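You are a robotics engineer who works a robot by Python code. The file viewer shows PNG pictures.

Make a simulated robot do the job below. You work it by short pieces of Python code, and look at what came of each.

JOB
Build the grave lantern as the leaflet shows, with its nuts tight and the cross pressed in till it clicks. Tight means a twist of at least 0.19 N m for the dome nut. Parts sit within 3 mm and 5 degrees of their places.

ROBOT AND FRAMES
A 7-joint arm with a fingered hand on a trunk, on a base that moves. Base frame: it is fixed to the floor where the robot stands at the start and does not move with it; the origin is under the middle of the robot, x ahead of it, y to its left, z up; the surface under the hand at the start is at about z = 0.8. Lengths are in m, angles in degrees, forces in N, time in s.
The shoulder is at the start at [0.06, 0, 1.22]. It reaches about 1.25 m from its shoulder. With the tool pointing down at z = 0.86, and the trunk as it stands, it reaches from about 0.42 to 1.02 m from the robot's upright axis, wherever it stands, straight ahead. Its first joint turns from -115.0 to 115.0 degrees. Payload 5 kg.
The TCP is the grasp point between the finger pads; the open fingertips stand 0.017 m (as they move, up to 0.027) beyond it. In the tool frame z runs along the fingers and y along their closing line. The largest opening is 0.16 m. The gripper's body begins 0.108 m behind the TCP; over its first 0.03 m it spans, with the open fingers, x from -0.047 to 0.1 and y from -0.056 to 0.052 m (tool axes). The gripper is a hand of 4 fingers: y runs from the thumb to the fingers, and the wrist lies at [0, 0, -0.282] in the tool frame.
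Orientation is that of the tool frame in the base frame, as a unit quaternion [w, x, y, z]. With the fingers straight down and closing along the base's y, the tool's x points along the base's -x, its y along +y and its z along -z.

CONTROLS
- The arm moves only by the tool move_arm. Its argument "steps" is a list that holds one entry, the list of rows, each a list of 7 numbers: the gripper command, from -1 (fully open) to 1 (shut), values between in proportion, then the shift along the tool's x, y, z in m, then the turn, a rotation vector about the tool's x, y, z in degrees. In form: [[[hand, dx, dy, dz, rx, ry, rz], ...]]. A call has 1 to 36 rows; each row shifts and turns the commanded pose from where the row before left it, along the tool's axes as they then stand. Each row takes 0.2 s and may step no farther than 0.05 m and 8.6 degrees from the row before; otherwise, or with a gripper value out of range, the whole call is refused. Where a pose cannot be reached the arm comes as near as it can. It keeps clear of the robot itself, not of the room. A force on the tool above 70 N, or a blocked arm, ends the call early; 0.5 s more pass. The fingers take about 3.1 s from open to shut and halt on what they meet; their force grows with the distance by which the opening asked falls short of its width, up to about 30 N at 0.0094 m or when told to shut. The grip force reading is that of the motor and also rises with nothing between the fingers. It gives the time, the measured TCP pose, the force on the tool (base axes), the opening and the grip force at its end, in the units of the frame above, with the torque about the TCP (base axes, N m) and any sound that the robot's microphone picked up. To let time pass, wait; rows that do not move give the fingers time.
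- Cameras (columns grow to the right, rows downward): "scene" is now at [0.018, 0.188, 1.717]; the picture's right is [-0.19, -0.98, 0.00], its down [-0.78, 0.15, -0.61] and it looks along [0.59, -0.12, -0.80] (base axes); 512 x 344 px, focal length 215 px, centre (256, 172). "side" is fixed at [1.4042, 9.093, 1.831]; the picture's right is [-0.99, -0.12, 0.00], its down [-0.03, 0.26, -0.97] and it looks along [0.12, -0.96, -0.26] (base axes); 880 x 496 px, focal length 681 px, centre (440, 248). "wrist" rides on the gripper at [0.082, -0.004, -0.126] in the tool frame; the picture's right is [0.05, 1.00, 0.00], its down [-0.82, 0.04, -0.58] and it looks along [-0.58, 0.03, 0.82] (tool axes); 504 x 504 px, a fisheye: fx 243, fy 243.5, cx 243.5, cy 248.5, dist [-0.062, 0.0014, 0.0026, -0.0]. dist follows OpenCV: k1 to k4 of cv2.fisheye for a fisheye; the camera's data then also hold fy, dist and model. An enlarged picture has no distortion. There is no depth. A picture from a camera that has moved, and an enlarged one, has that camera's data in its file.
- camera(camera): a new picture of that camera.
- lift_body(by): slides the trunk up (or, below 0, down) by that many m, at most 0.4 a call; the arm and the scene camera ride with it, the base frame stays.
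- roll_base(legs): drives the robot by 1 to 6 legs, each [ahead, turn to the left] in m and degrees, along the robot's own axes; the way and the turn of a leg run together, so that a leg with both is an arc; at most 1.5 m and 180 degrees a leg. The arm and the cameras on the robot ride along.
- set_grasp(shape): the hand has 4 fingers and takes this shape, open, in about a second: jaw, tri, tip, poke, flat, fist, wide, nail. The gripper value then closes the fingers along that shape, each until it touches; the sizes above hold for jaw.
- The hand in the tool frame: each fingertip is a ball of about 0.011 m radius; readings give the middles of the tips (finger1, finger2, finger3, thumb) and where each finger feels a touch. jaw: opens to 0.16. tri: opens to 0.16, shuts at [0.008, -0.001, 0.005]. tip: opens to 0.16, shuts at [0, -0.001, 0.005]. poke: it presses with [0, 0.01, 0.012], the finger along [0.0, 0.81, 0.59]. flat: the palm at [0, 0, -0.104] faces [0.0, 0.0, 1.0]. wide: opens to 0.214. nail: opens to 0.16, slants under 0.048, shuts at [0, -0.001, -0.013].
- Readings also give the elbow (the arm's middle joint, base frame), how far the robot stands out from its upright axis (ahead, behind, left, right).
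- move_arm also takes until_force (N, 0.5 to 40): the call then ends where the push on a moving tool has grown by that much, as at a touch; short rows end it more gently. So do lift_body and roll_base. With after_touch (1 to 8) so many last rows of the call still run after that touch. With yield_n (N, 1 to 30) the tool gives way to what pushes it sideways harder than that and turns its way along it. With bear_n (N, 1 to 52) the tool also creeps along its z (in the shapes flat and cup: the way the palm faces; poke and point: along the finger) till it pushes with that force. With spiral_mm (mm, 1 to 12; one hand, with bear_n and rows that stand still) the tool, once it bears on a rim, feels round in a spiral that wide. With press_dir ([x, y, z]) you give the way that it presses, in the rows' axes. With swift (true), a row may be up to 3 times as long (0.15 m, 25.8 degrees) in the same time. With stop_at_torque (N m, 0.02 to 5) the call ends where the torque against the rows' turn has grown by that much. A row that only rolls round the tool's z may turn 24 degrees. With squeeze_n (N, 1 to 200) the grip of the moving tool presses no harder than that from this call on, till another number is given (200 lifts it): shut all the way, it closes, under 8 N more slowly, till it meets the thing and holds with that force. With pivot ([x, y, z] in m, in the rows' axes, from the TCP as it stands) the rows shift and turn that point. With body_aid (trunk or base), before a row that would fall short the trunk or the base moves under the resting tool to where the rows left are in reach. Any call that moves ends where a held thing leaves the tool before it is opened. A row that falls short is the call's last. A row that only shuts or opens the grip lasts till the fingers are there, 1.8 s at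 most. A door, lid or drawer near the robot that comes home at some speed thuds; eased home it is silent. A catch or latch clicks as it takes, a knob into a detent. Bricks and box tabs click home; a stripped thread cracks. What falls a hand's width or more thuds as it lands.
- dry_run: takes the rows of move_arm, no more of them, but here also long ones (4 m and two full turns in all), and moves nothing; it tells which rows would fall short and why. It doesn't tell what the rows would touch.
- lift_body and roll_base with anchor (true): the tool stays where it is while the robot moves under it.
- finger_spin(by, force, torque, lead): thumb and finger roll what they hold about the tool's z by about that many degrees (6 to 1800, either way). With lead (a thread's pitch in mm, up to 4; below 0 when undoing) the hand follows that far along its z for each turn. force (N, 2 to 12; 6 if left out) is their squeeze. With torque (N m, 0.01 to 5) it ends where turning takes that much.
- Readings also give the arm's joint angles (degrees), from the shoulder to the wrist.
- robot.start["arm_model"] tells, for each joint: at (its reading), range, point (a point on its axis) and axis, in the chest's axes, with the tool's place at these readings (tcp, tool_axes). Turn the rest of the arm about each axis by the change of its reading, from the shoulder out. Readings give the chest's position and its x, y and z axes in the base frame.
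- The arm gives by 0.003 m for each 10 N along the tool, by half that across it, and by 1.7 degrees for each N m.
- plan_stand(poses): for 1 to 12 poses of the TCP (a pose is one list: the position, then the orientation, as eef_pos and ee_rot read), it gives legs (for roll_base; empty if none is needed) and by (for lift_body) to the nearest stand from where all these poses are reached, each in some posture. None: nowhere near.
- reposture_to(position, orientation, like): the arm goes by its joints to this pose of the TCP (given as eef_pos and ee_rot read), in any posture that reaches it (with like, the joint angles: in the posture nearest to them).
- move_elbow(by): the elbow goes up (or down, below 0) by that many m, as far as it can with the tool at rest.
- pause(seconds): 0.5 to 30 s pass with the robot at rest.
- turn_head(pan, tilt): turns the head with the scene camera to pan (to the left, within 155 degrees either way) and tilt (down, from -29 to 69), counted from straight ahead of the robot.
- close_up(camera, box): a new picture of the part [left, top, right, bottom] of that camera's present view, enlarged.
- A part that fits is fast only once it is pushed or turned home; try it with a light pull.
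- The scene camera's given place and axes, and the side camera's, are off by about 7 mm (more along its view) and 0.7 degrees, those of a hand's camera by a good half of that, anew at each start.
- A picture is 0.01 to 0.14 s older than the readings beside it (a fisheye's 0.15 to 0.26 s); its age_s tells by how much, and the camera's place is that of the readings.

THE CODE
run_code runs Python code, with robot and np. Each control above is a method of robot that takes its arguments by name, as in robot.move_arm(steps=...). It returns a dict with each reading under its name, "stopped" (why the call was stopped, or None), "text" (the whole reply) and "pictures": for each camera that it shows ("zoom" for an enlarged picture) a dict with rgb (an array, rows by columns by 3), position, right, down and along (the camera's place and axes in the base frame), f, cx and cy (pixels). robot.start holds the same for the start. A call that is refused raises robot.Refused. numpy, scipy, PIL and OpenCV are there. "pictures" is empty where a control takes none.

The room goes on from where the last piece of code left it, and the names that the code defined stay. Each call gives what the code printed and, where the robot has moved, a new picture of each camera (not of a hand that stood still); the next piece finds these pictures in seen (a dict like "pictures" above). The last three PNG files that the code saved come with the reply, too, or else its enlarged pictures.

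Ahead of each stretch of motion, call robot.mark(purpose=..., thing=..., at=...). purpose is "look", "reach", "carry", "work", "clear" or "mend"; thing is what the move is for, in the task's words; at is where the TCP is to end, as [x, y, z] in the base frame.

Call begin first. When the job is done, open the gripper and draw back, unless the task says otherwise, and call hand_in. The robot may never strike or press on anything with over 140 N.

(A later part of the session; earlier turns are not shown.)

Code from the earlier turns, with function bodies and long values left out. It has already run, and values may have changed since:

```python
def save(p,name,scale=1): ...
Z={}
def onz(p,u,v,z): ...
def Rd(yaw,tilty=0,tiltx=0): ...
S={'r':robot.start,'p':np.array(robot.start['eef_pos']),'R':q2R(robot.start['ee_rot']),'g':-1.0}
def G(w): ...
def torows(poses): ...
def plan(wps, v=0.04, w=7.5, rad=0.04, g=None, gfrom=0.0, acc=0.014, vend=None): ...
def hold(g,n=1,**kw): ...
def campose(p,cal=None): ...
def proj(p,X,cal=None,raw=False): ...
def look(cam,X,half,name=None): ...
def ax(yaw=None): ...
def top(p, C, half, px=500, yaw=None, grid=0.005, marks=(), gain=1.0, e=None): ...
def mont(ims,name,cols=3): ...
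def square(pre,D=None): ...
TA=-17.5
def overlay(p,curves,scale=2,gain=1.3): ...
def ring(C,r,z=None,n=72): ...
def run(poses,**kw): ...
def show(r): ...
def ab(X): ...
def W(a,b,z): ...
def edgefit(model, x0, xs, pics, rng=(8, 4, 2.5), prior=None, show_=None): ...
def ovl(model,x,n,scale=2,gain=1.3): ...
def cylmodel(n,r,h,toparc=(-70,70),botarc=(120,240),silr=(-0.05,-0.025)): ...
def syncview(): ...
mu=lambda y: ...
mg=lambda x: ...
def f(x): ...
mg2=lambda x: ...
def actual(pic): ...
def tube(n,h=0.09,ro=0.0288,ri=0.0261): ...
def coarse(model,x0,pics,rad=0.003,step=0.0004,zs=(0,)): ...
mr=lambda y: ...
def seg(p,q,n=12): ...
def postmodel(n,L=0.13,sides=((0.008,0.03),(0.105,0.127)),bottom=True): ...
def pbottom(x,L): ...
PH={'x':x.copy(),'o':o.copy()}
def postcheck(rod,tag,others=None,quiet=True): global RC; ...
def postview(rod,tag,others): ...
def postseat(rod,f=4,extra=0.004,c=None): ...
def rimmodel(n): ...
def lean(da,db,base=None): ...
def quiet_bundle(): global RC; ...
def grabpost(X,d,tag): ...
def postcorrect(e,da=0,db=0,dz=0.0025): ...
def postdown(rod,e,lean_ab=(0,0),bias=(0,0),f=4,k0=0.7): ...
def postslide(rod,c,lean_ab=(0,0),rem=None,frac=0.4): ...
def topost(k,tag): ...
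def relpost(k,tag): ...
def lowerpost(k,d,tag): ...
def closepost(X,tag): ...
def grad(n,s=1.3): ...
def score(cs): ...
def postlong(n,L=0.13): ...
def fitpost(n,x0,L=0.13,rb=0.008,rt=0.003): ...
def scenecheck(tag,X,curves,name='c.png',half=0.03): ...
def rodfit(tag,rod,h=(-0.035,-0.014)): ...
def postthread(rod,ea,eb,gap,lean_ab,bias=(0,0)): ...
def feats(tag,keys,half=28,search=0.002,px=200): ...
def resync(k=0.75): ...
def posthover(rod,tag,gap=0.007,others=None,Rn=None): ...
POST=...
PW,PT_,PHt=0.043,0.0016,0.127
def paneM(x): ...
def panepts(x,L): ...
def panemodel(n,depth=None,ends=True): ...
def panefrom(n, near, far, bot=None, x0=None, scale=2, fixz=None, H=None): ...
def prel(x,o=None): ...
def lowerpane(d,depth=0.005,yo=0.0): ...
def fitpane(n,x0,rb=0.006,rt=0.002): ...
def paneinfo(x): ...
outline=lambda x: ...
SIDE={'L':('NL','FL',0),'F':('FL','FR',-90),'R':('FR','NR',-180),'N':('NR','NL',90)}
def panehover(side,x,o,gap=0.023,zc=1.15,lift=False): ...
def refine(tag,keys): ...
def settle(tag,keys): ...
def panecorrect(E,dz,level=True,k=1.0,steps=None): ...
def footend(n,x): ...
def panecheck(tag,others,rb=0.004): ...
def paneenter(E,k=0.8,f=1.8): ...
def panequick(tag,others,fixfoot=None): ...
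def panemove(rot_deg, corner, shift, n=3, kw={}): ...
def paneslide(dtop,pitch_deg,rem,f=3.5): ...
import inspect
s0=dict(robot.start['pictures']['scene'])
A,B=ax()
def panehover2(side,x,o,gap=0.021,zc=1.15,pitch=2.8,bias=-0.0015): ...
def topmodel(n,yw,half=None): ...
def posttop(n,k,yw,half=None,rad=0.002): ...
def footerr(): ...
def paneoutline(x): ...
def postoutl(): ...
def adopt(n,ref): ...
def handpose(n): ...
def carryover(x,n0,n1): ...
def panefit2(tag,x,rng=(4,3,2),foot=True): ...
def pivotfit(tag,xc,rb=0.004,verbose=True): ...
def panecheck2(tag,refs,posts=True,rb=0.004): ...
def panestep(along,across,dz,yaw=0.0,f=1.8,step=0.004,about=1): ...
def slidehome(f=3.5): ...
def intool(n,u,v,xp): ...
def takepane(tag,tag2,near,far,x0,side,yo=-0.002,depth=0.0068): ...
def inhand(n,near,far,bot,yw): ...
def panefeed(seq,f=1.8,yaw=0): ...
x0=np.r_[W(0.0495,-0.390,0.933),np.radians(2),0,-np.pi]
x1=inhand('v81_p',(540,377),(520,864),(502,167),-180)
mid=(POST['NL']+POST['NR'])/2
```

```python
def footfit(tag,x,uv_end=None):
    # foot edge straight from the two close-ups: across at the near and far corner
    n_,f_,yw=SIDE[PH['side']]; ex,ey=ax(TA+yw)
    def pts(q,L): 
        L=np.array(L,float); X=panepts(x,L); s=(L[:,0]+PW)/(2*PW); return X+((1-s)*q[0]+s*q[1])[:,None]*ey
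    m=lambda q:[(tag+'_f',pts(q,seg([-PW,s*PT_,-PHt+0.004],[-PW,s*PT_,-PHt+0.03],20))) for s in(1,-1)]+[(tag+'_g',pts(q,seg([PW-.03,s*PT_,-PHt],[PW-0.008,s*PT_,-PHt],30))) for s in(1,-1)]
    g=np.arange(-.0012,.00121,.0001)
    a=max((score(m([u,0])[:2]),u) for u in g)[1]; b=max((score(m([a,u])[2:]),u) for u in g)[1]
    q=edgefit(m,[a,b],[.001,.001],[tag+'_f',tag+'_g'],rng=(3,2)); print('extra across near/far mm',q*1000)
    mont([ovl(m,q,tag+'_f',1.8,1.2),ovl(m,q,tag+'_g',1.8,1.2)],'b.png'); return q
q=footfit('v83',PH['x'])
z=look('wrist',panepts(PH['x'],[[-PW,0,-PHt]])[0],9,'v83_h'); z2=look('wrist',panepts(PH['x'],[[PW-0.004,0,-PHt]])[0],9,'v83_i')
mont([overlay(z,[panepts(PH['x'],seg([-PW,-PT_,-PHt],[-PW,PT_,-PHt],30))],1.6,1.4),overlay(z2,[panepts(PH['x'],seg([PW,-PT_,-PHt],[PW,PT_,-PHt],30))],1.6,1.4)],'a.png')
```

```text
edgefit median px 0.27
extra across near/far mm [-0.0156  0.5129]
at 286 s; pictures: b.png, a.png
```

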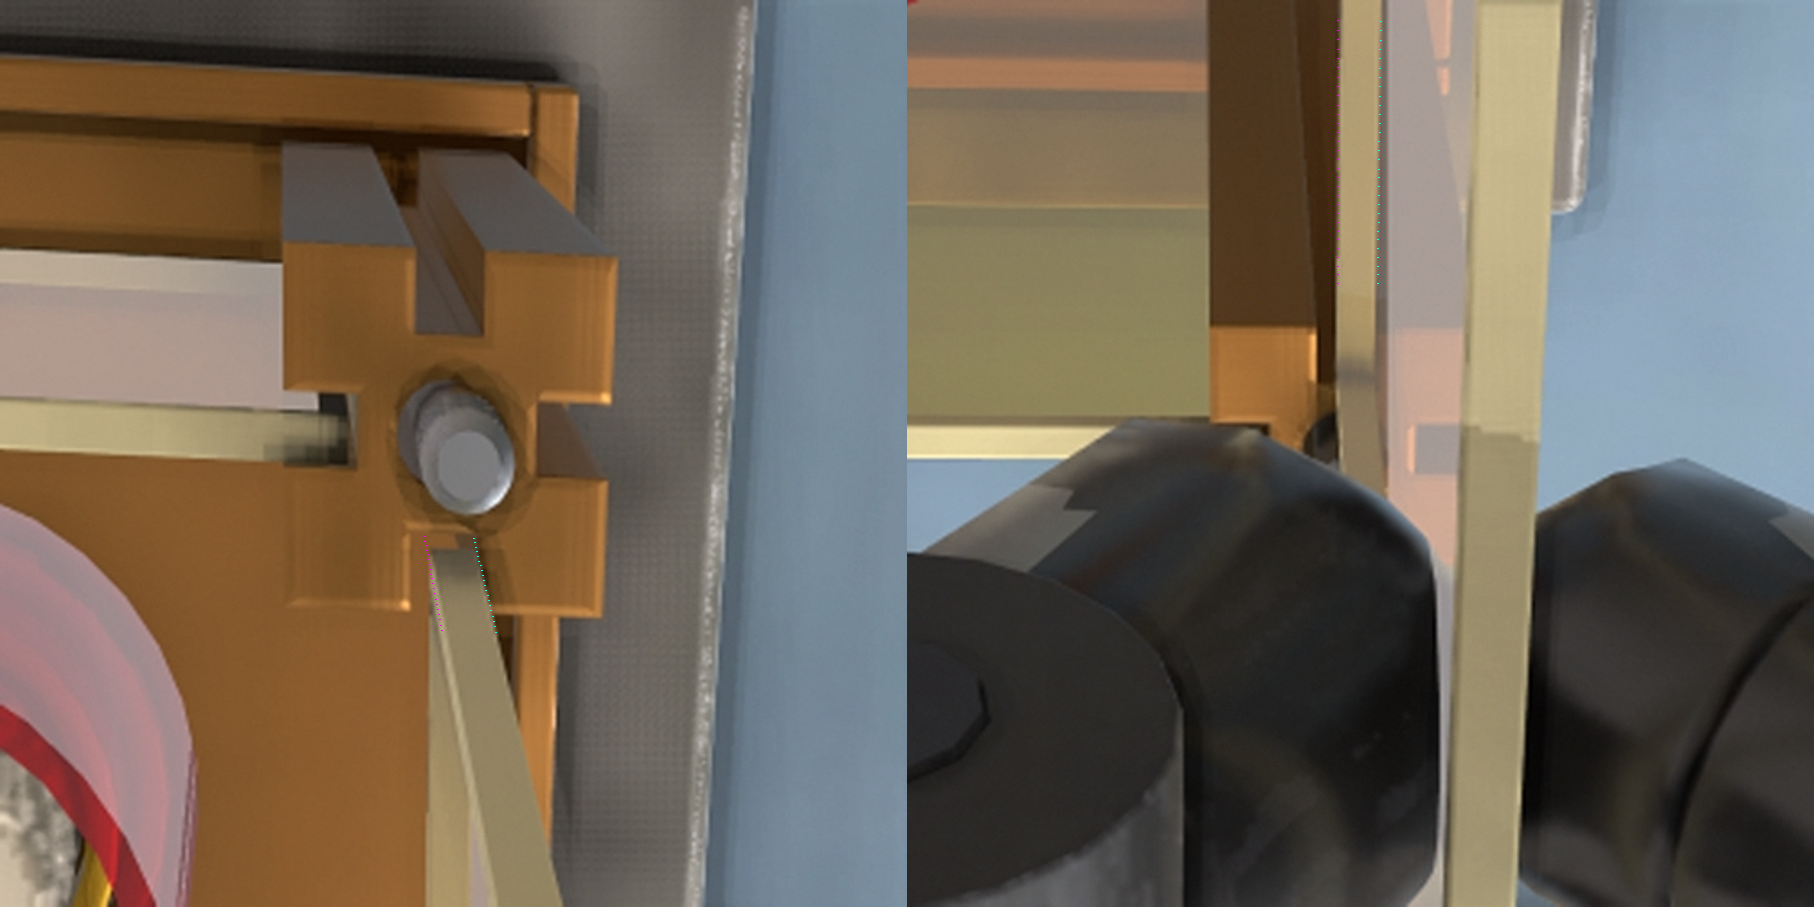

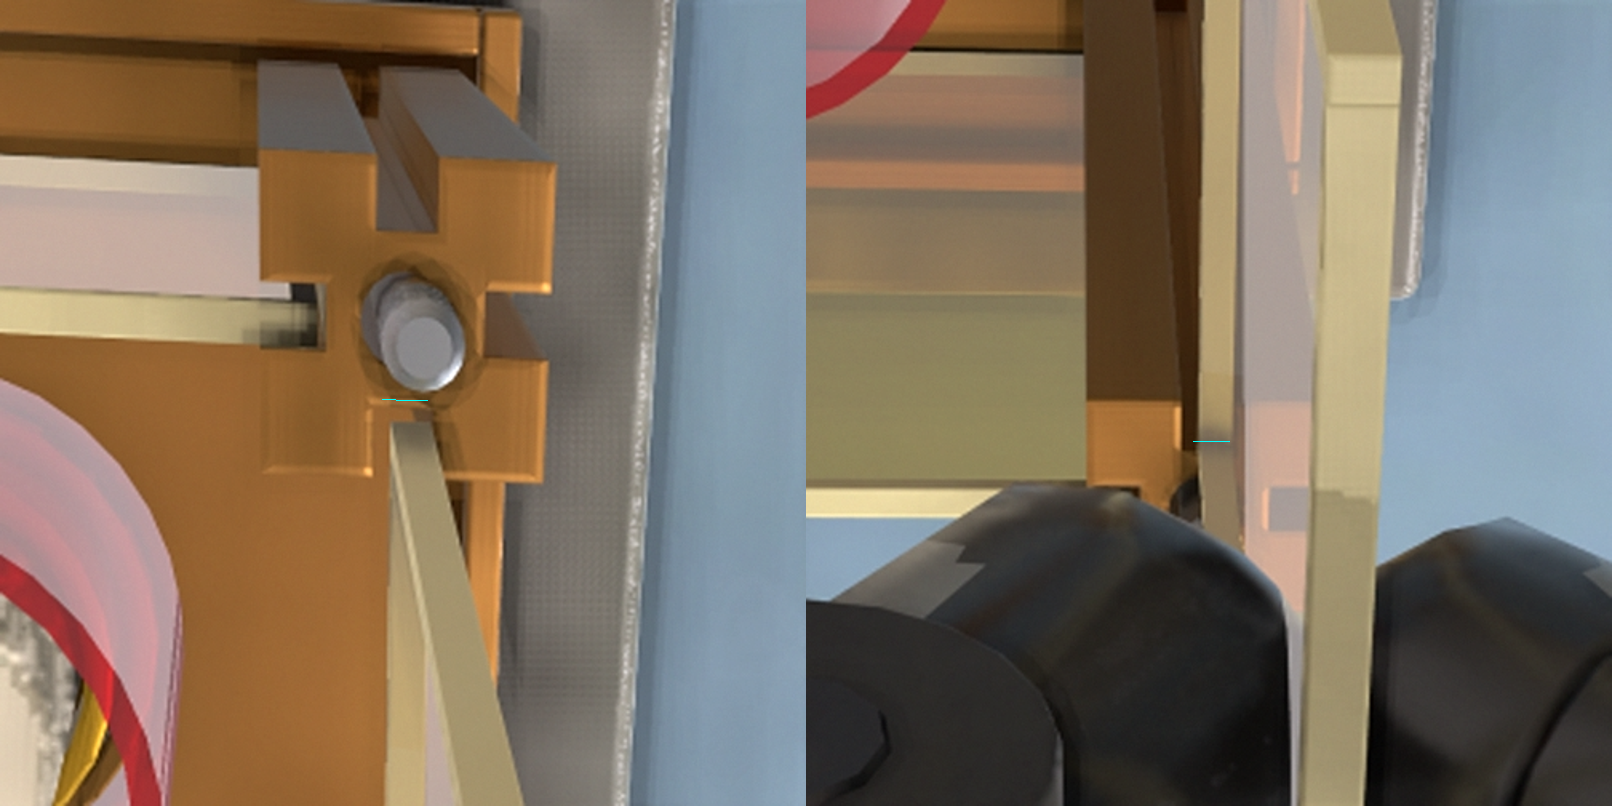

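```python
panefeed([(0,-0.25,1),(0,-0.3,3),(0,-0.3,4.8),(0.6,-0.3,5.8),(1.4,-0.3,6.2)],yaw=-0.7)
PH['x']=x1.copy(); PH['ref']='v81_p'
E=panecheck2('v84',[]); q=footfit('v84',PH['x'])
```

```text
t 287.1 pos [0.578, 0.1002, 1.0805] yaw 71.89 zax [-0.093  -0.0182] F [-0.5, 0.3, -1.4] M [-0.02, -0.01, 0.02] w 0.0 gf 13.7 | err mm [ 1.7  0.  -0.4]
   >> touch: [-, [0.0002, 0.0013, 0.0048], -, [-0.0002, -0.001, 0.0039]]
edgefit median px 0.26
slip: across 0.94 mm, pitch/roll/yaw [0.25 0.04 0.32]
pane top [-0.0488  0.0073  1.09  ] rot [  -2.84    0.   -270.11] foot corners [-0.0489 -0.0419  0.9652] [-0.0487  0.044   0.961 ]
edgefit median px 0.09
post NR [-0.049  -0.0486  0.9635] was [-0.0481 -0.0502  0.9635] yaw 0.1
edgefit median px 0.12
post NL [-0.0493  0.0506  0.9635] was [-0.0483  0.0486  0.9635] yaw 0.1
near: play 0.66 across -0.17 up 1.75 | far: play 0.64 across -0.56 up -2.51
edgefit median px 0.33
extra across near/far mm [-0.0243 -0.2635]
at 287 s; pictures: scene, wrist, side, a.png, b.png
```

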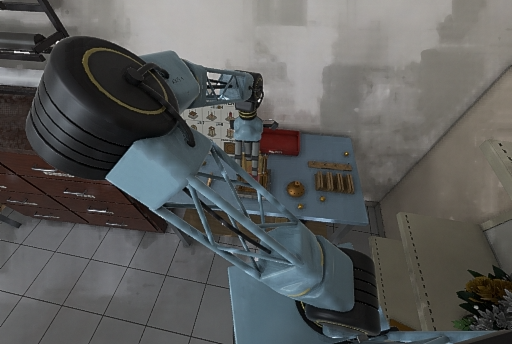

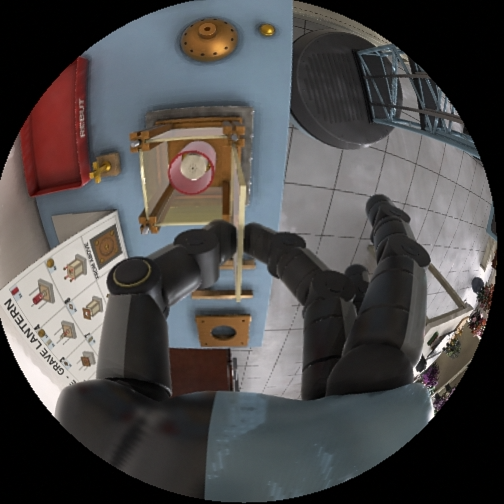

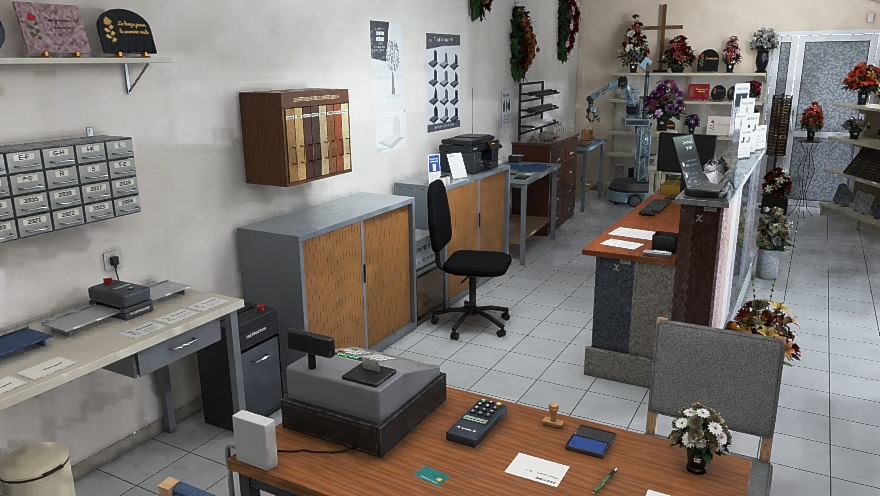

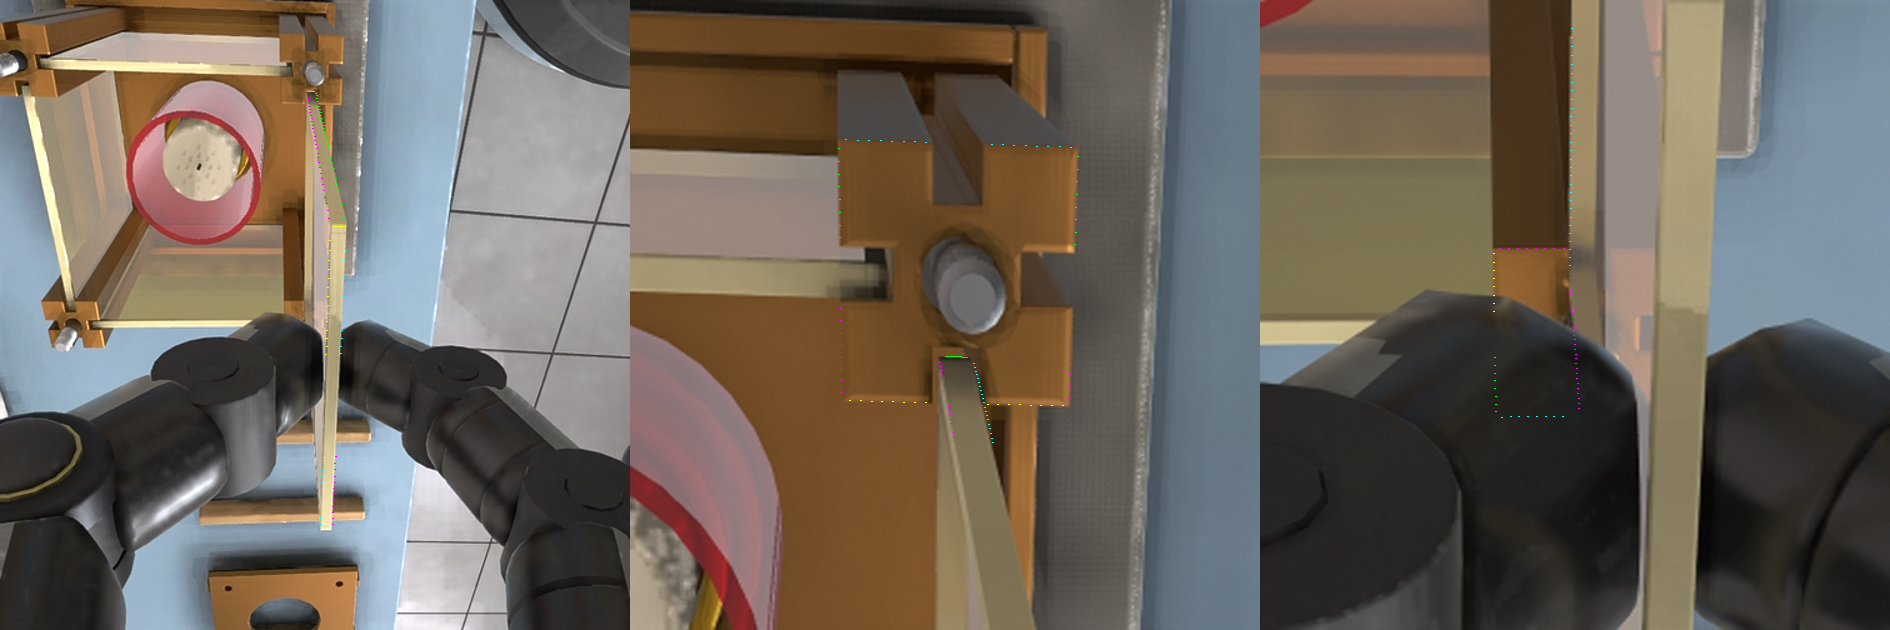

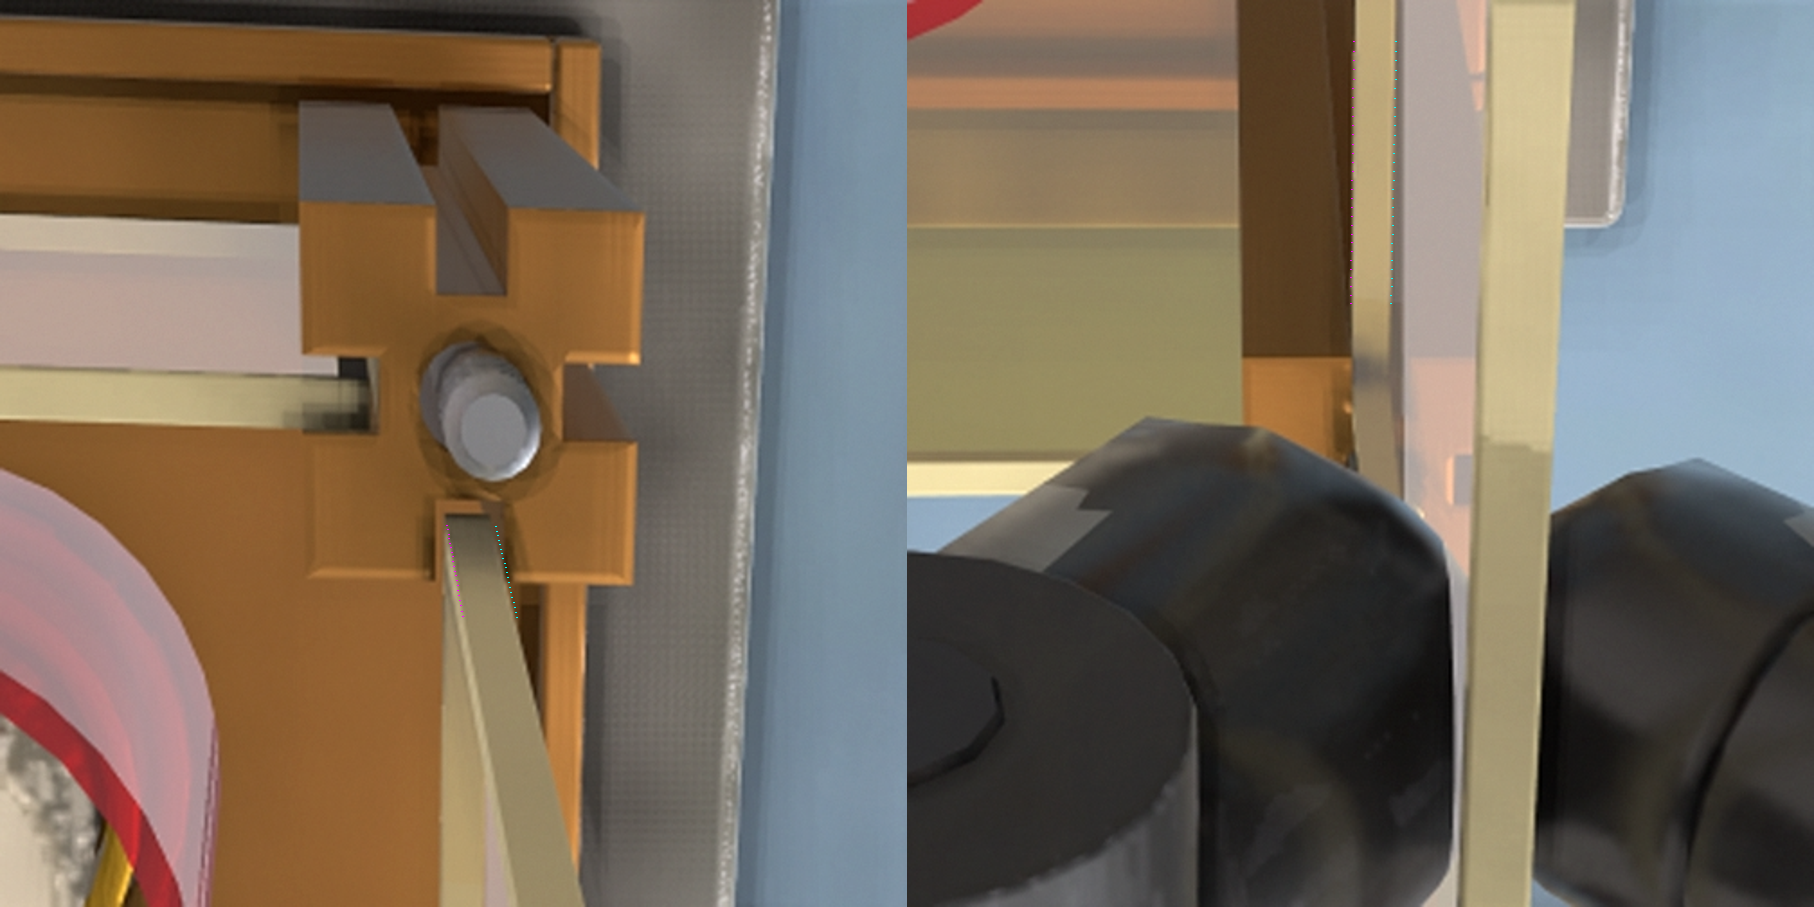

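```python
r=panefeed([(0.2,0.1,1.5),(0.3,0.1,3),(0.3,0.1,5.5),(0.2,0.1,8)])
E=panecheck2('v85',[])
if not r['stopped'] and E[0,2]<-0.004 and abs(E[0,1])<0.0011:
    r=slidehome()
    z=look('wrist',np.array(S['r']['eef_pos'])-[0,0,0.01],110,'v86_p'); save(z,'b.png',2); print(S['r']['elbow'])
```

```text
t 288.3 pos [0.5776, 0.099, 1.0715] yaw 71.89 zax [-0.093  -0.0182] F [-0.1, -0.9, -0.9] M [0.01, 0.01, 0.04] w 0.0 gf 14.6 | err mm [ 1.3 -1.4 -1.4]
   >> touch: [-, [-0.0002, 0.001, 0.0048], -, [-0.0003, -0.0003, 0.0038]]
edgefit median px 0.32
slip: across 0.25 mm, pitch/roll/yaw [ 0.33  0.04 -0.02]
pane top [-0.0494  0.0072  1.0808] rot [  -3.17    0.04 -270.13] foot corners [-0.0496 -0.0428  0.9563] [-0.0494  0.0431  0.9516]
edgefit median px 0.31
post NR [-0.0488 -0.05    0.9635] was [-0.049  -0.0486  0.9635] yaw 0.1
edgefit median px 0.06
post NL [-0.0491  0.0488  0.9635] was [-0.0493  0.0506  0.9635] yaw -0.8
near: play 1.19 across 0.83 up -7.17 | far: play -0.30 across 0.33 up -11.93
dtop -7.765148514142711 -0.4831628378520224 pitch 3.168087550300884 rem 0.12025668965083647
t 294.4 pos [0.5757, 0.0926, 0.9515] yaw 72.11 zax [-0.0719  0.0342] F [0.6, 0.8, 0.8] M [0.0, -0.01, 0.01] w 0.0 gf 14.2 | err mm [ 1.3 -0.2  0. ]
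   >> touch: [-, [0.0002, 0.0017, 0.0053], -, [0.0003, -0.001, 0.0034]]
   >> stopped in row 27: the force on the tool changed by as much as was asked; the commanded pose now lies on the row's line, as far along as the tool got
[0.3124, 0.3163, 1.5165]
at 294 s; pictures: scene, wrist, side, a.png, b.png
```

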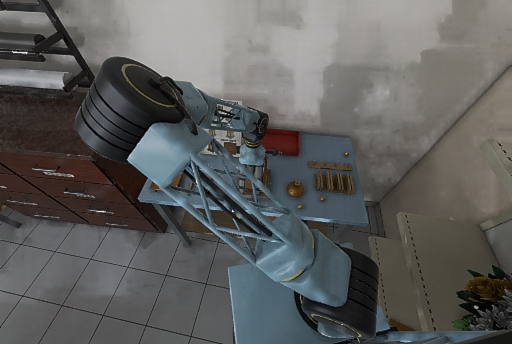

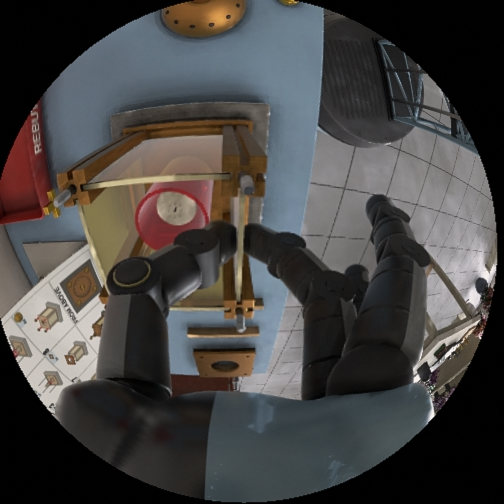

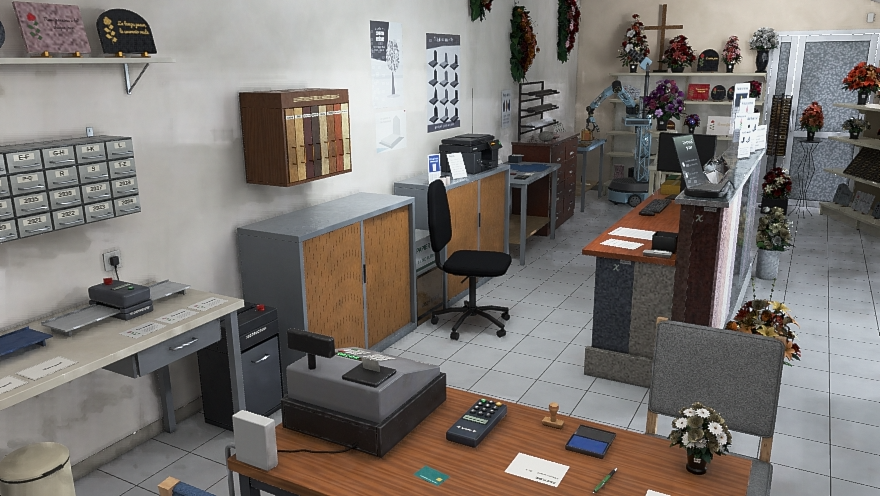

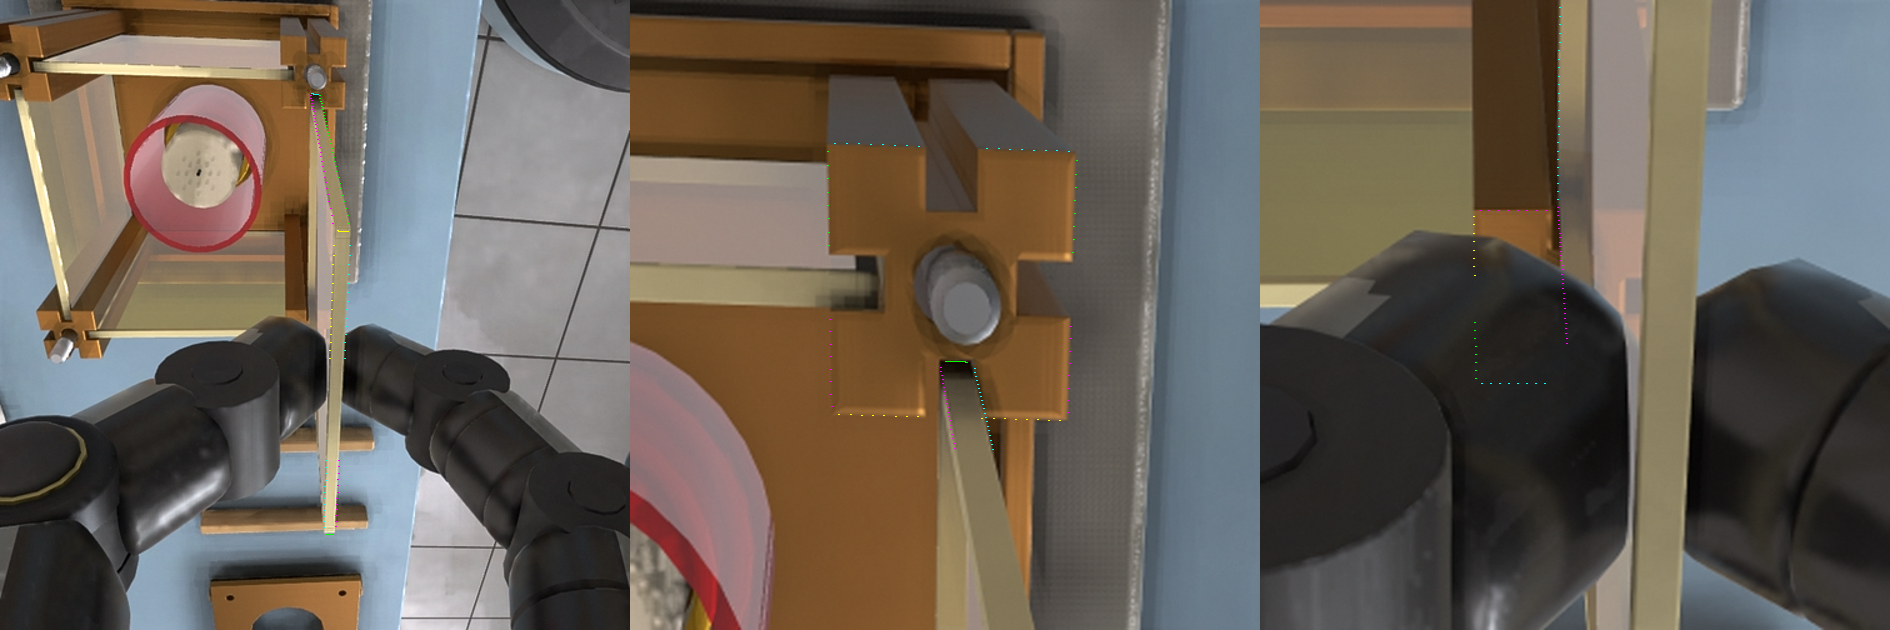

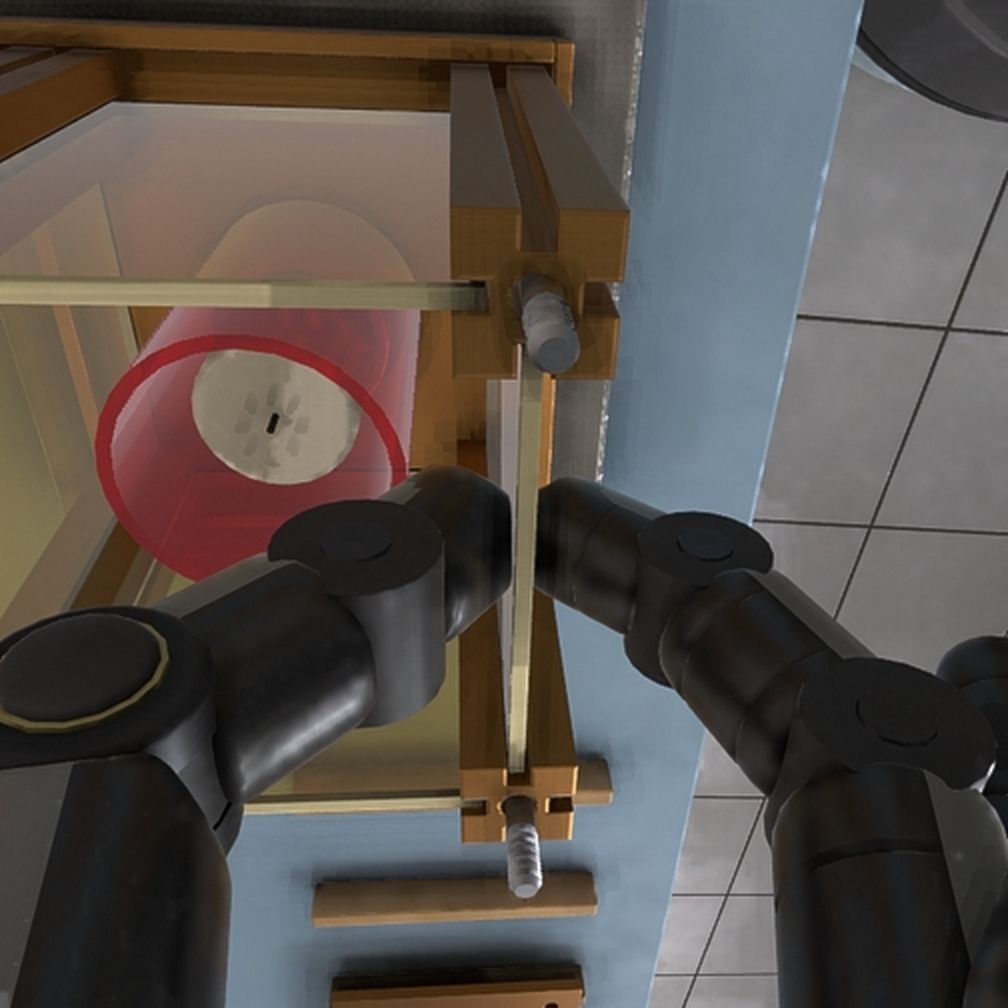

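```python
C=square('rf')[0]; print('roof',C,ab(C),square('rf')[1:])
c=[]
for n,z in Z.items():
    if z.get('model')=='fisheye': continue
    o,M=campose(z)
    if ((C-o)@M)[2]<=0: continue
    uv=proj(z,ring(C,0.085)); H,Wd=z['rgb'].shape[:2]
    if (uv>0).all() and (uv[:,0]<Wd).all() and (uv[:,1]<H).all(): c.append((np.ptp(uv[:,0])*np.ptp(uv[:,1]),n))
c.sort(reverse=True); print(c[:10])
ims=[top(Z[n],np.r_[C[:2],0.82],0.11,600,grid=0.01,gain=1.3) for _,n in c[:3]]
mont(ims,'a.png')
print(s0.keys())
```

```text
roof [0.7194 0.5046 0.8249] [-0.0355  0.4354  0.8249] (np.float64(-17.465568419486306), np.float64(0.1000448917697328), np.float64(0.10003263483928841))
[(np.float64(34808.677032265274), 's_plates'), (np.float64(29558.48839897614), 'v4_rfFL'), (np.float64(18629.146763100085), 'v1_rf'), (np.float64(2170.319498043031), 'w_palm'), (np.float64(845.5531938072795), 'v2_side'), (np.float64(839.5732297008877), 'side_hand')]
dict_keys(['position', 'right', 'down', 'along', 'f', 'cx', 'cy', 'age_s', 'rgb', 'cam', 'view', 'dp', 'dr'])
at 294 s; pictures: a.png
```

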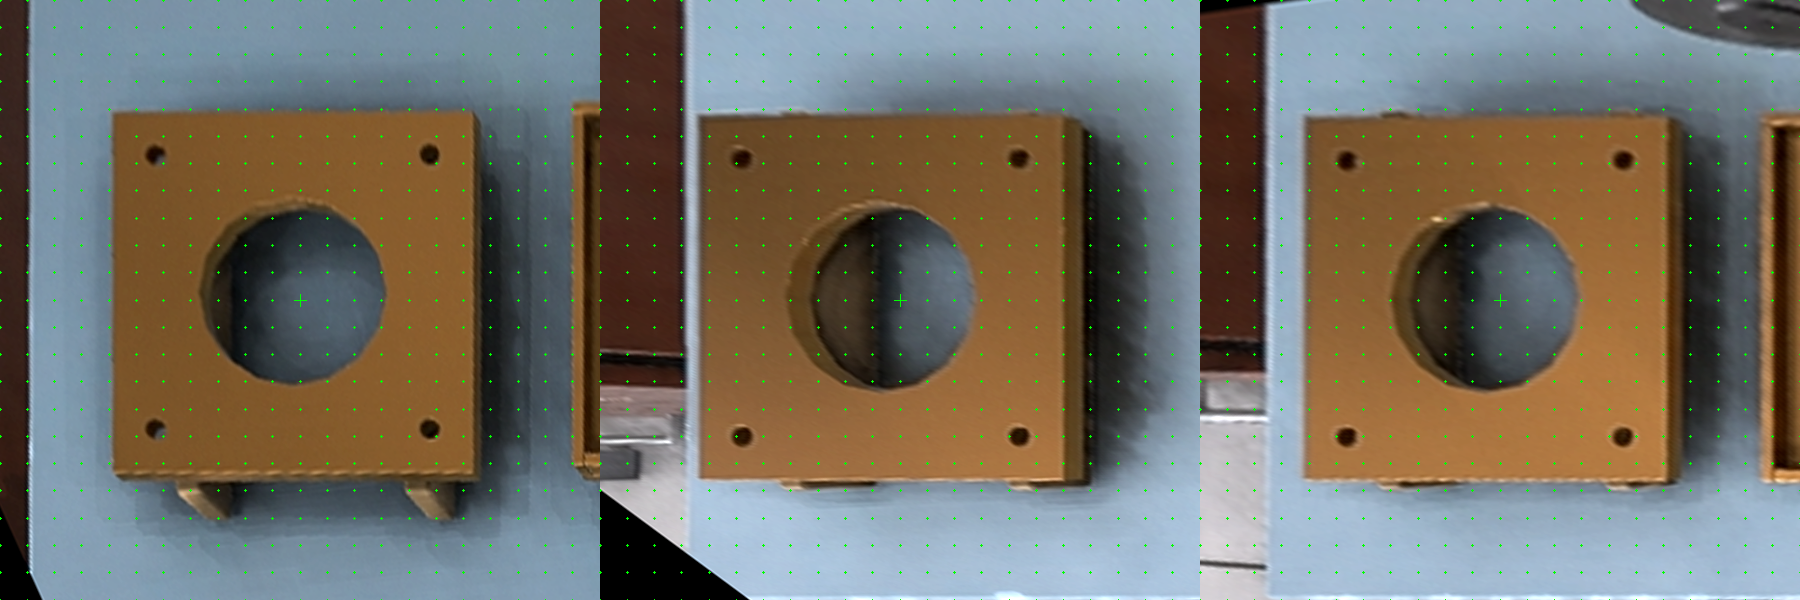

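```python
Bf=onz(s0,413/2.5,581/2.5,0.0); print('dresser foot',Bf,ab(Bf))
for u,v in((232,402),(343,243)):
    print([ (zz,np.round(ab(onz(s0,u/2.5,v/2.5,zz))[:2],3).tolist()) for zz in(0.85,0.9,0.95,1.0,1.05)])
print('table corners',ab(onz(s0,345/2.5,494/2.5,0.8)),ab(onz(s0,415/2.5,372/2.5,0.8)))
save(Z['v4_rfFL'],'a.png',2)
z=robot.close_up(camera='side',box=[535,110,635,166])['pictures']['zoom']; save(z,'b.png',1.6)
```

```text
dresser foot [0.8104 0.7798 0.    ] [-0.0315  0.7252  0.    ]
[(0.85, [0.012, 0.843]), (0.9, [-0.024, 0.791]), (0.95, [-0.059, 0.738]), (1.0, [-0.095, 0.685]), (1.05, [-0.13, 0.633])]
[(0.85, [0.573, 0.861]), (0.9, [0.506, 0.808]), (0.95, [0.438, 0.754]), (1.0, [0.37, 0.7]), (1.05, [0.302, 0.647])]
table corners [-0.1453  0.549   0.8   ] [0.1829 0.5307 0.8   ]
at 294 s; pictures: a.png, b.png
```

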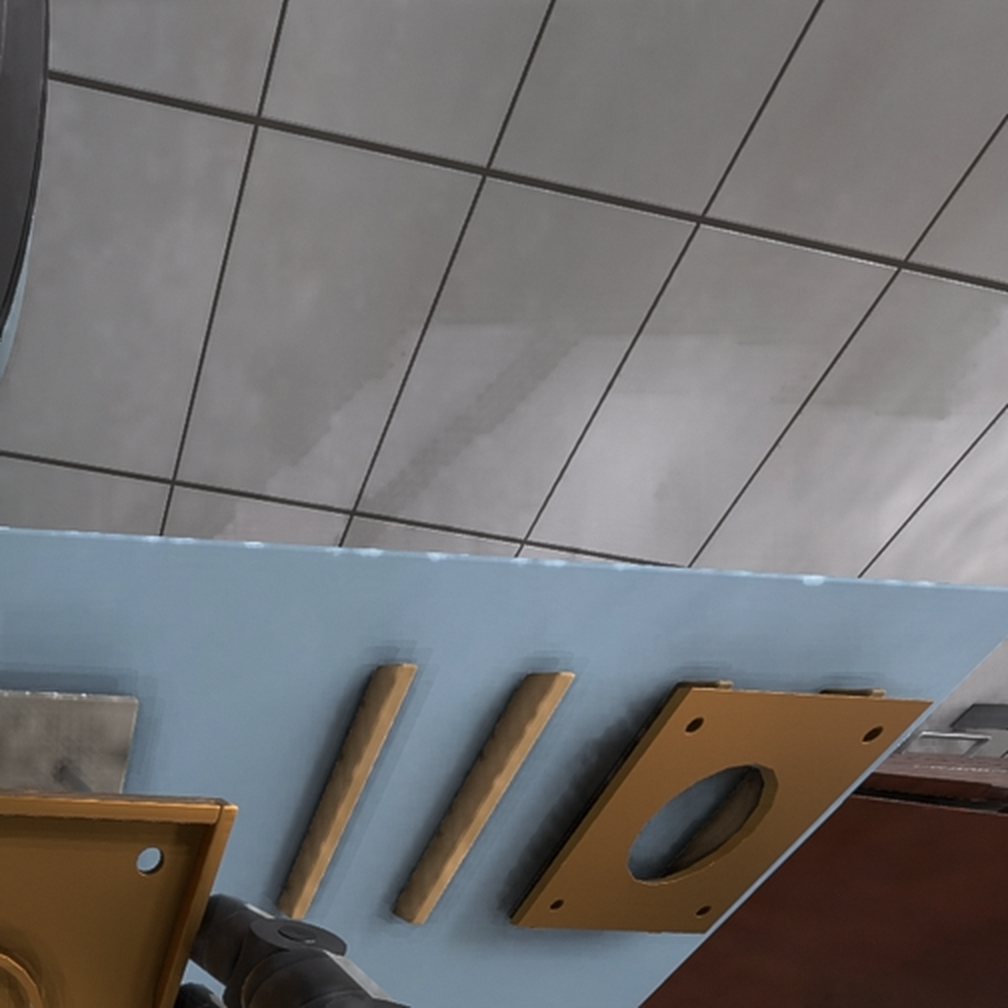

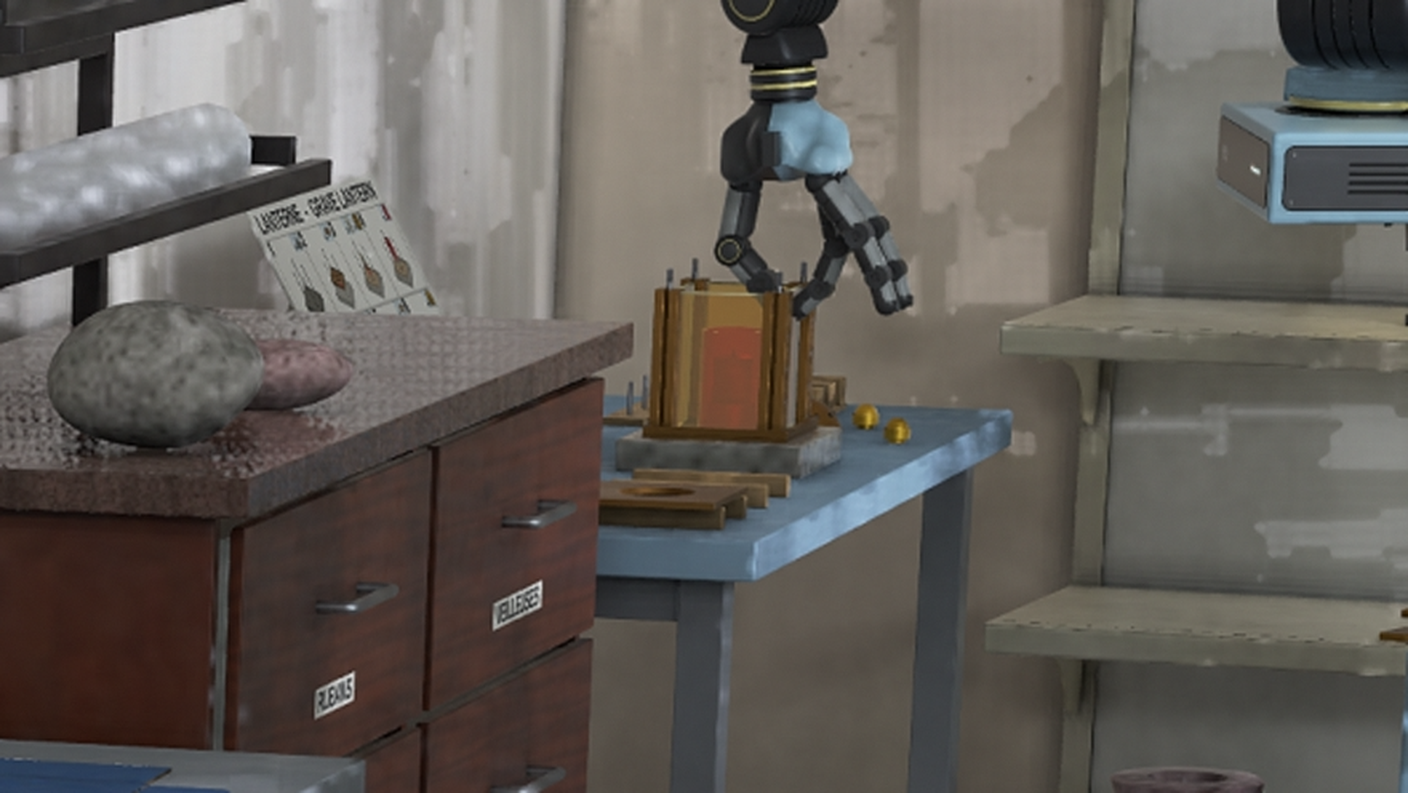

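```python
print([ (n,Z[n]['rd']['fingertips'],Z[n]['rd']['width']) for n in ['v4_rfFL']])
p0=S['p'].copy(); C=square('rf')[0]; Rroof=Rd(TA-180.2)
t=np.r_[(C-Rroof.apply([0,-0.002,0]))[:2],0.872]
robot.mark(purpose="clear",thing="glass pane",at=[float(p0[0]),float(p0[1]),1.02])
hold(G(0.014),1)
robot.mark(purpose="reach",thing="roof plate",at=[float(t[0]),float(t[1]),0.828])
wps=[(p0+[0,0,0.03],S['R']),(np.r_[p0[:2],1.04],Rd(TA-268)),(W(-0.04,0.30,1.03),Rd(TA-195)),(np.r_[t[:2],0.96],Rroof),(t,None)]
ps=plan(wps,rad=0.05,v=0.042,acc=0.009,w=8.3,g=G(0.08),gfrom=0.4); d=robot.dry_run(steps=[torows(ps)])['text']; print(d)
assert d.startswith('every row')
run(ps); print(S['r']['elbow'],S['r'].get('joint angles'))
r=robot.set_grasp(shape='jaw'); S['r']=r; S['g']=-1.0; show(r)
ims=feats('v87',['rfNR','rfNL','rfFR','rfFL'],search=0.004); settle('v87',None); mont(ims,'a.png',4)
print('hand',ab(actual('v87_rfFR')),'roof',ab(square('rf')[0]),square('rf')[1])
```

```text
[('v4_rfFL', [[0.0299, 0.0717, 0.0063], [-0.0004, 0.0712, 0.0066], [-0.0296, 0.071, 0.0058], [-0.0004, -0.0772, 0.0049]], 0.1243)]
t 295.9 pos [0.5756, 0.0925, 0.9514] yaw 72.11 zax [-0.0719  0.0342] F [-0.2, 0.0, -0.3] M [-0.03, -0.02, 0.0] w 0.0155 gf 0.0 | err mm [ 1.2 -0.3 -0.1]
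   >> mean force: [0.17, -0.04, 0.64]
every row is in reach
fingertips at the last pose, as now bent (base frame): [[0.711, 0.377, 0.886], [0.714, 0.486, 0.866], [0.654, 0.395, 0.885], [0.726, 0.522, 0.868]]
t 300.7 pos [0.7188, 0.5039, 0.872] yaw 162.39 zax [0.0006 0.004 ] F [-0.5, 0.7, 1.2] M [-0.06, 0.0, 0.03] w 0.0794 gf 0.0 | err mm [-0.   1.2  0. ]
[0.3264, 0.3937, 1.3755] [-59.3, 68.0, -41.6, 71.3, 47.0, 57.5, 118.6]
t 301.6 pos [0.7187, 0.504, 0.8722] yaw 162.39 zax [0.0006 0.004 ] F [0.2, -0.3, 1.1] M [0.0, 0.0, -0.01] w 0.1592 gf 0.0 | err mm [-0.1  1.3  0.2]
refs ['rfNR', 'rfFR', 'rfFL'] dp [-0.2  0.3 -0.1] [ 0.12  0.06 -0.13]
hand [-0.0363  0.4348  0.8721] roof [-0.0353  0.4352  0.8251] -17.47554503140513
at 302 s; pictures: scene, wrist, side, a.png
```

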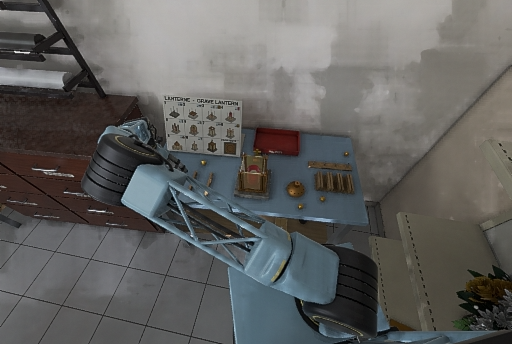

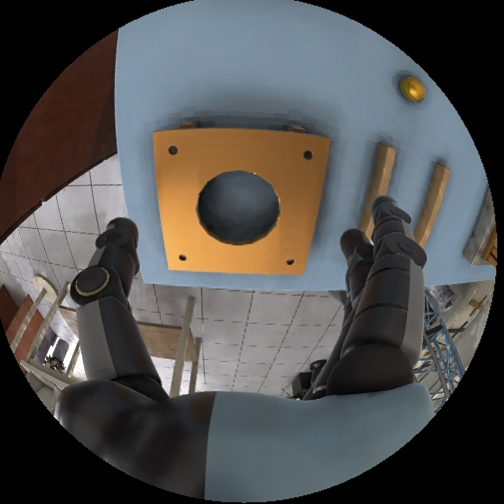

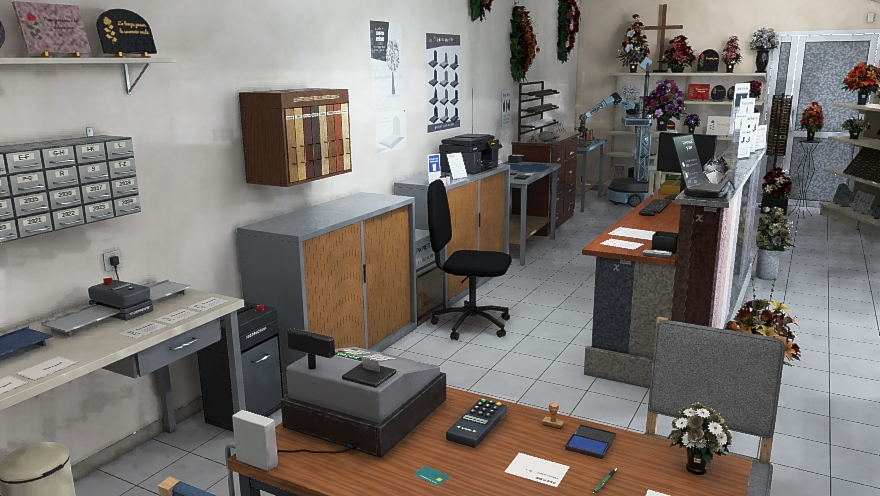

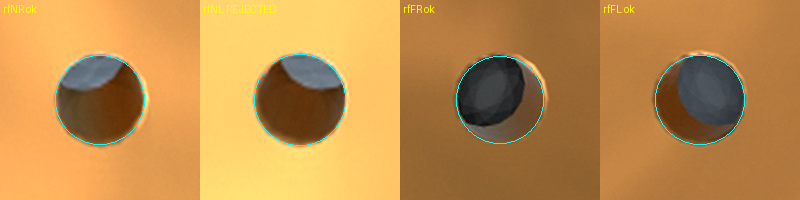

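```python
look('wrist',W(0.105,0.285,0.81),24,'v87_nutA'); adopt('v87_nutA','v87_rfFR')
h=actual('v87_rfFR'); C=square('rf')[0]; d=(C-0.003*B)-h
p0=S['p'].copy(); dz=h[2]-0.828; n=9
r=run([(p0+np.r_[d[:2],0]*min(1,(i+1)/3)+[0,0,-dz*(i+1)/n],S['R'],G(0.149)) for i in range(n)],until_force=4)
if not r['stopped']:
    r=run([(S['p'],S['R'],G(0.115))],squeeze_n=20); print(r['fingertips'])
    z=look('wrist',C,125,'v88_p'); save(z,'a.png',2)
```

```text
t 303.9 pos [0.72, 0.5005, 0.827] yaw 162.39 zax [0.0006 0.004 ] F [-0.3, 0.1, -0.4] M [-0.03, 0.0, 0.04] w 0.1498 gf 0.0 | err mm [ 1.   0.5 -0.9]
t 305.4 pos [0.7201, 0.501, 0.8266] yaw 162.39 zax [0.0006 0.004 ] F [1.0, 1.9, -0.3] M [0.02, -0.02, 0.01] w 0.1272 gf 19.7 | err mm [ 1.1  1.  -1.3]
   >> mean force: [0.51, 1.1, 0.12]
   >> touch: [[0.0301, 0.0642, 0.0066], [-0.0001, 0.064, 0.007], [-0.03, 0.0637, 0.0059], [-0.0007, -0.0671, 0.0027]]
[[0.0302, 0.0724, 0.007], [-0.0004, 0.0731, 0.0072], [-0.0298, 0.0728, 0.0074], [0.0007, -0.0764, 0.0048]]
at 305 s; pictures: scene, wrist, side, a.png
```

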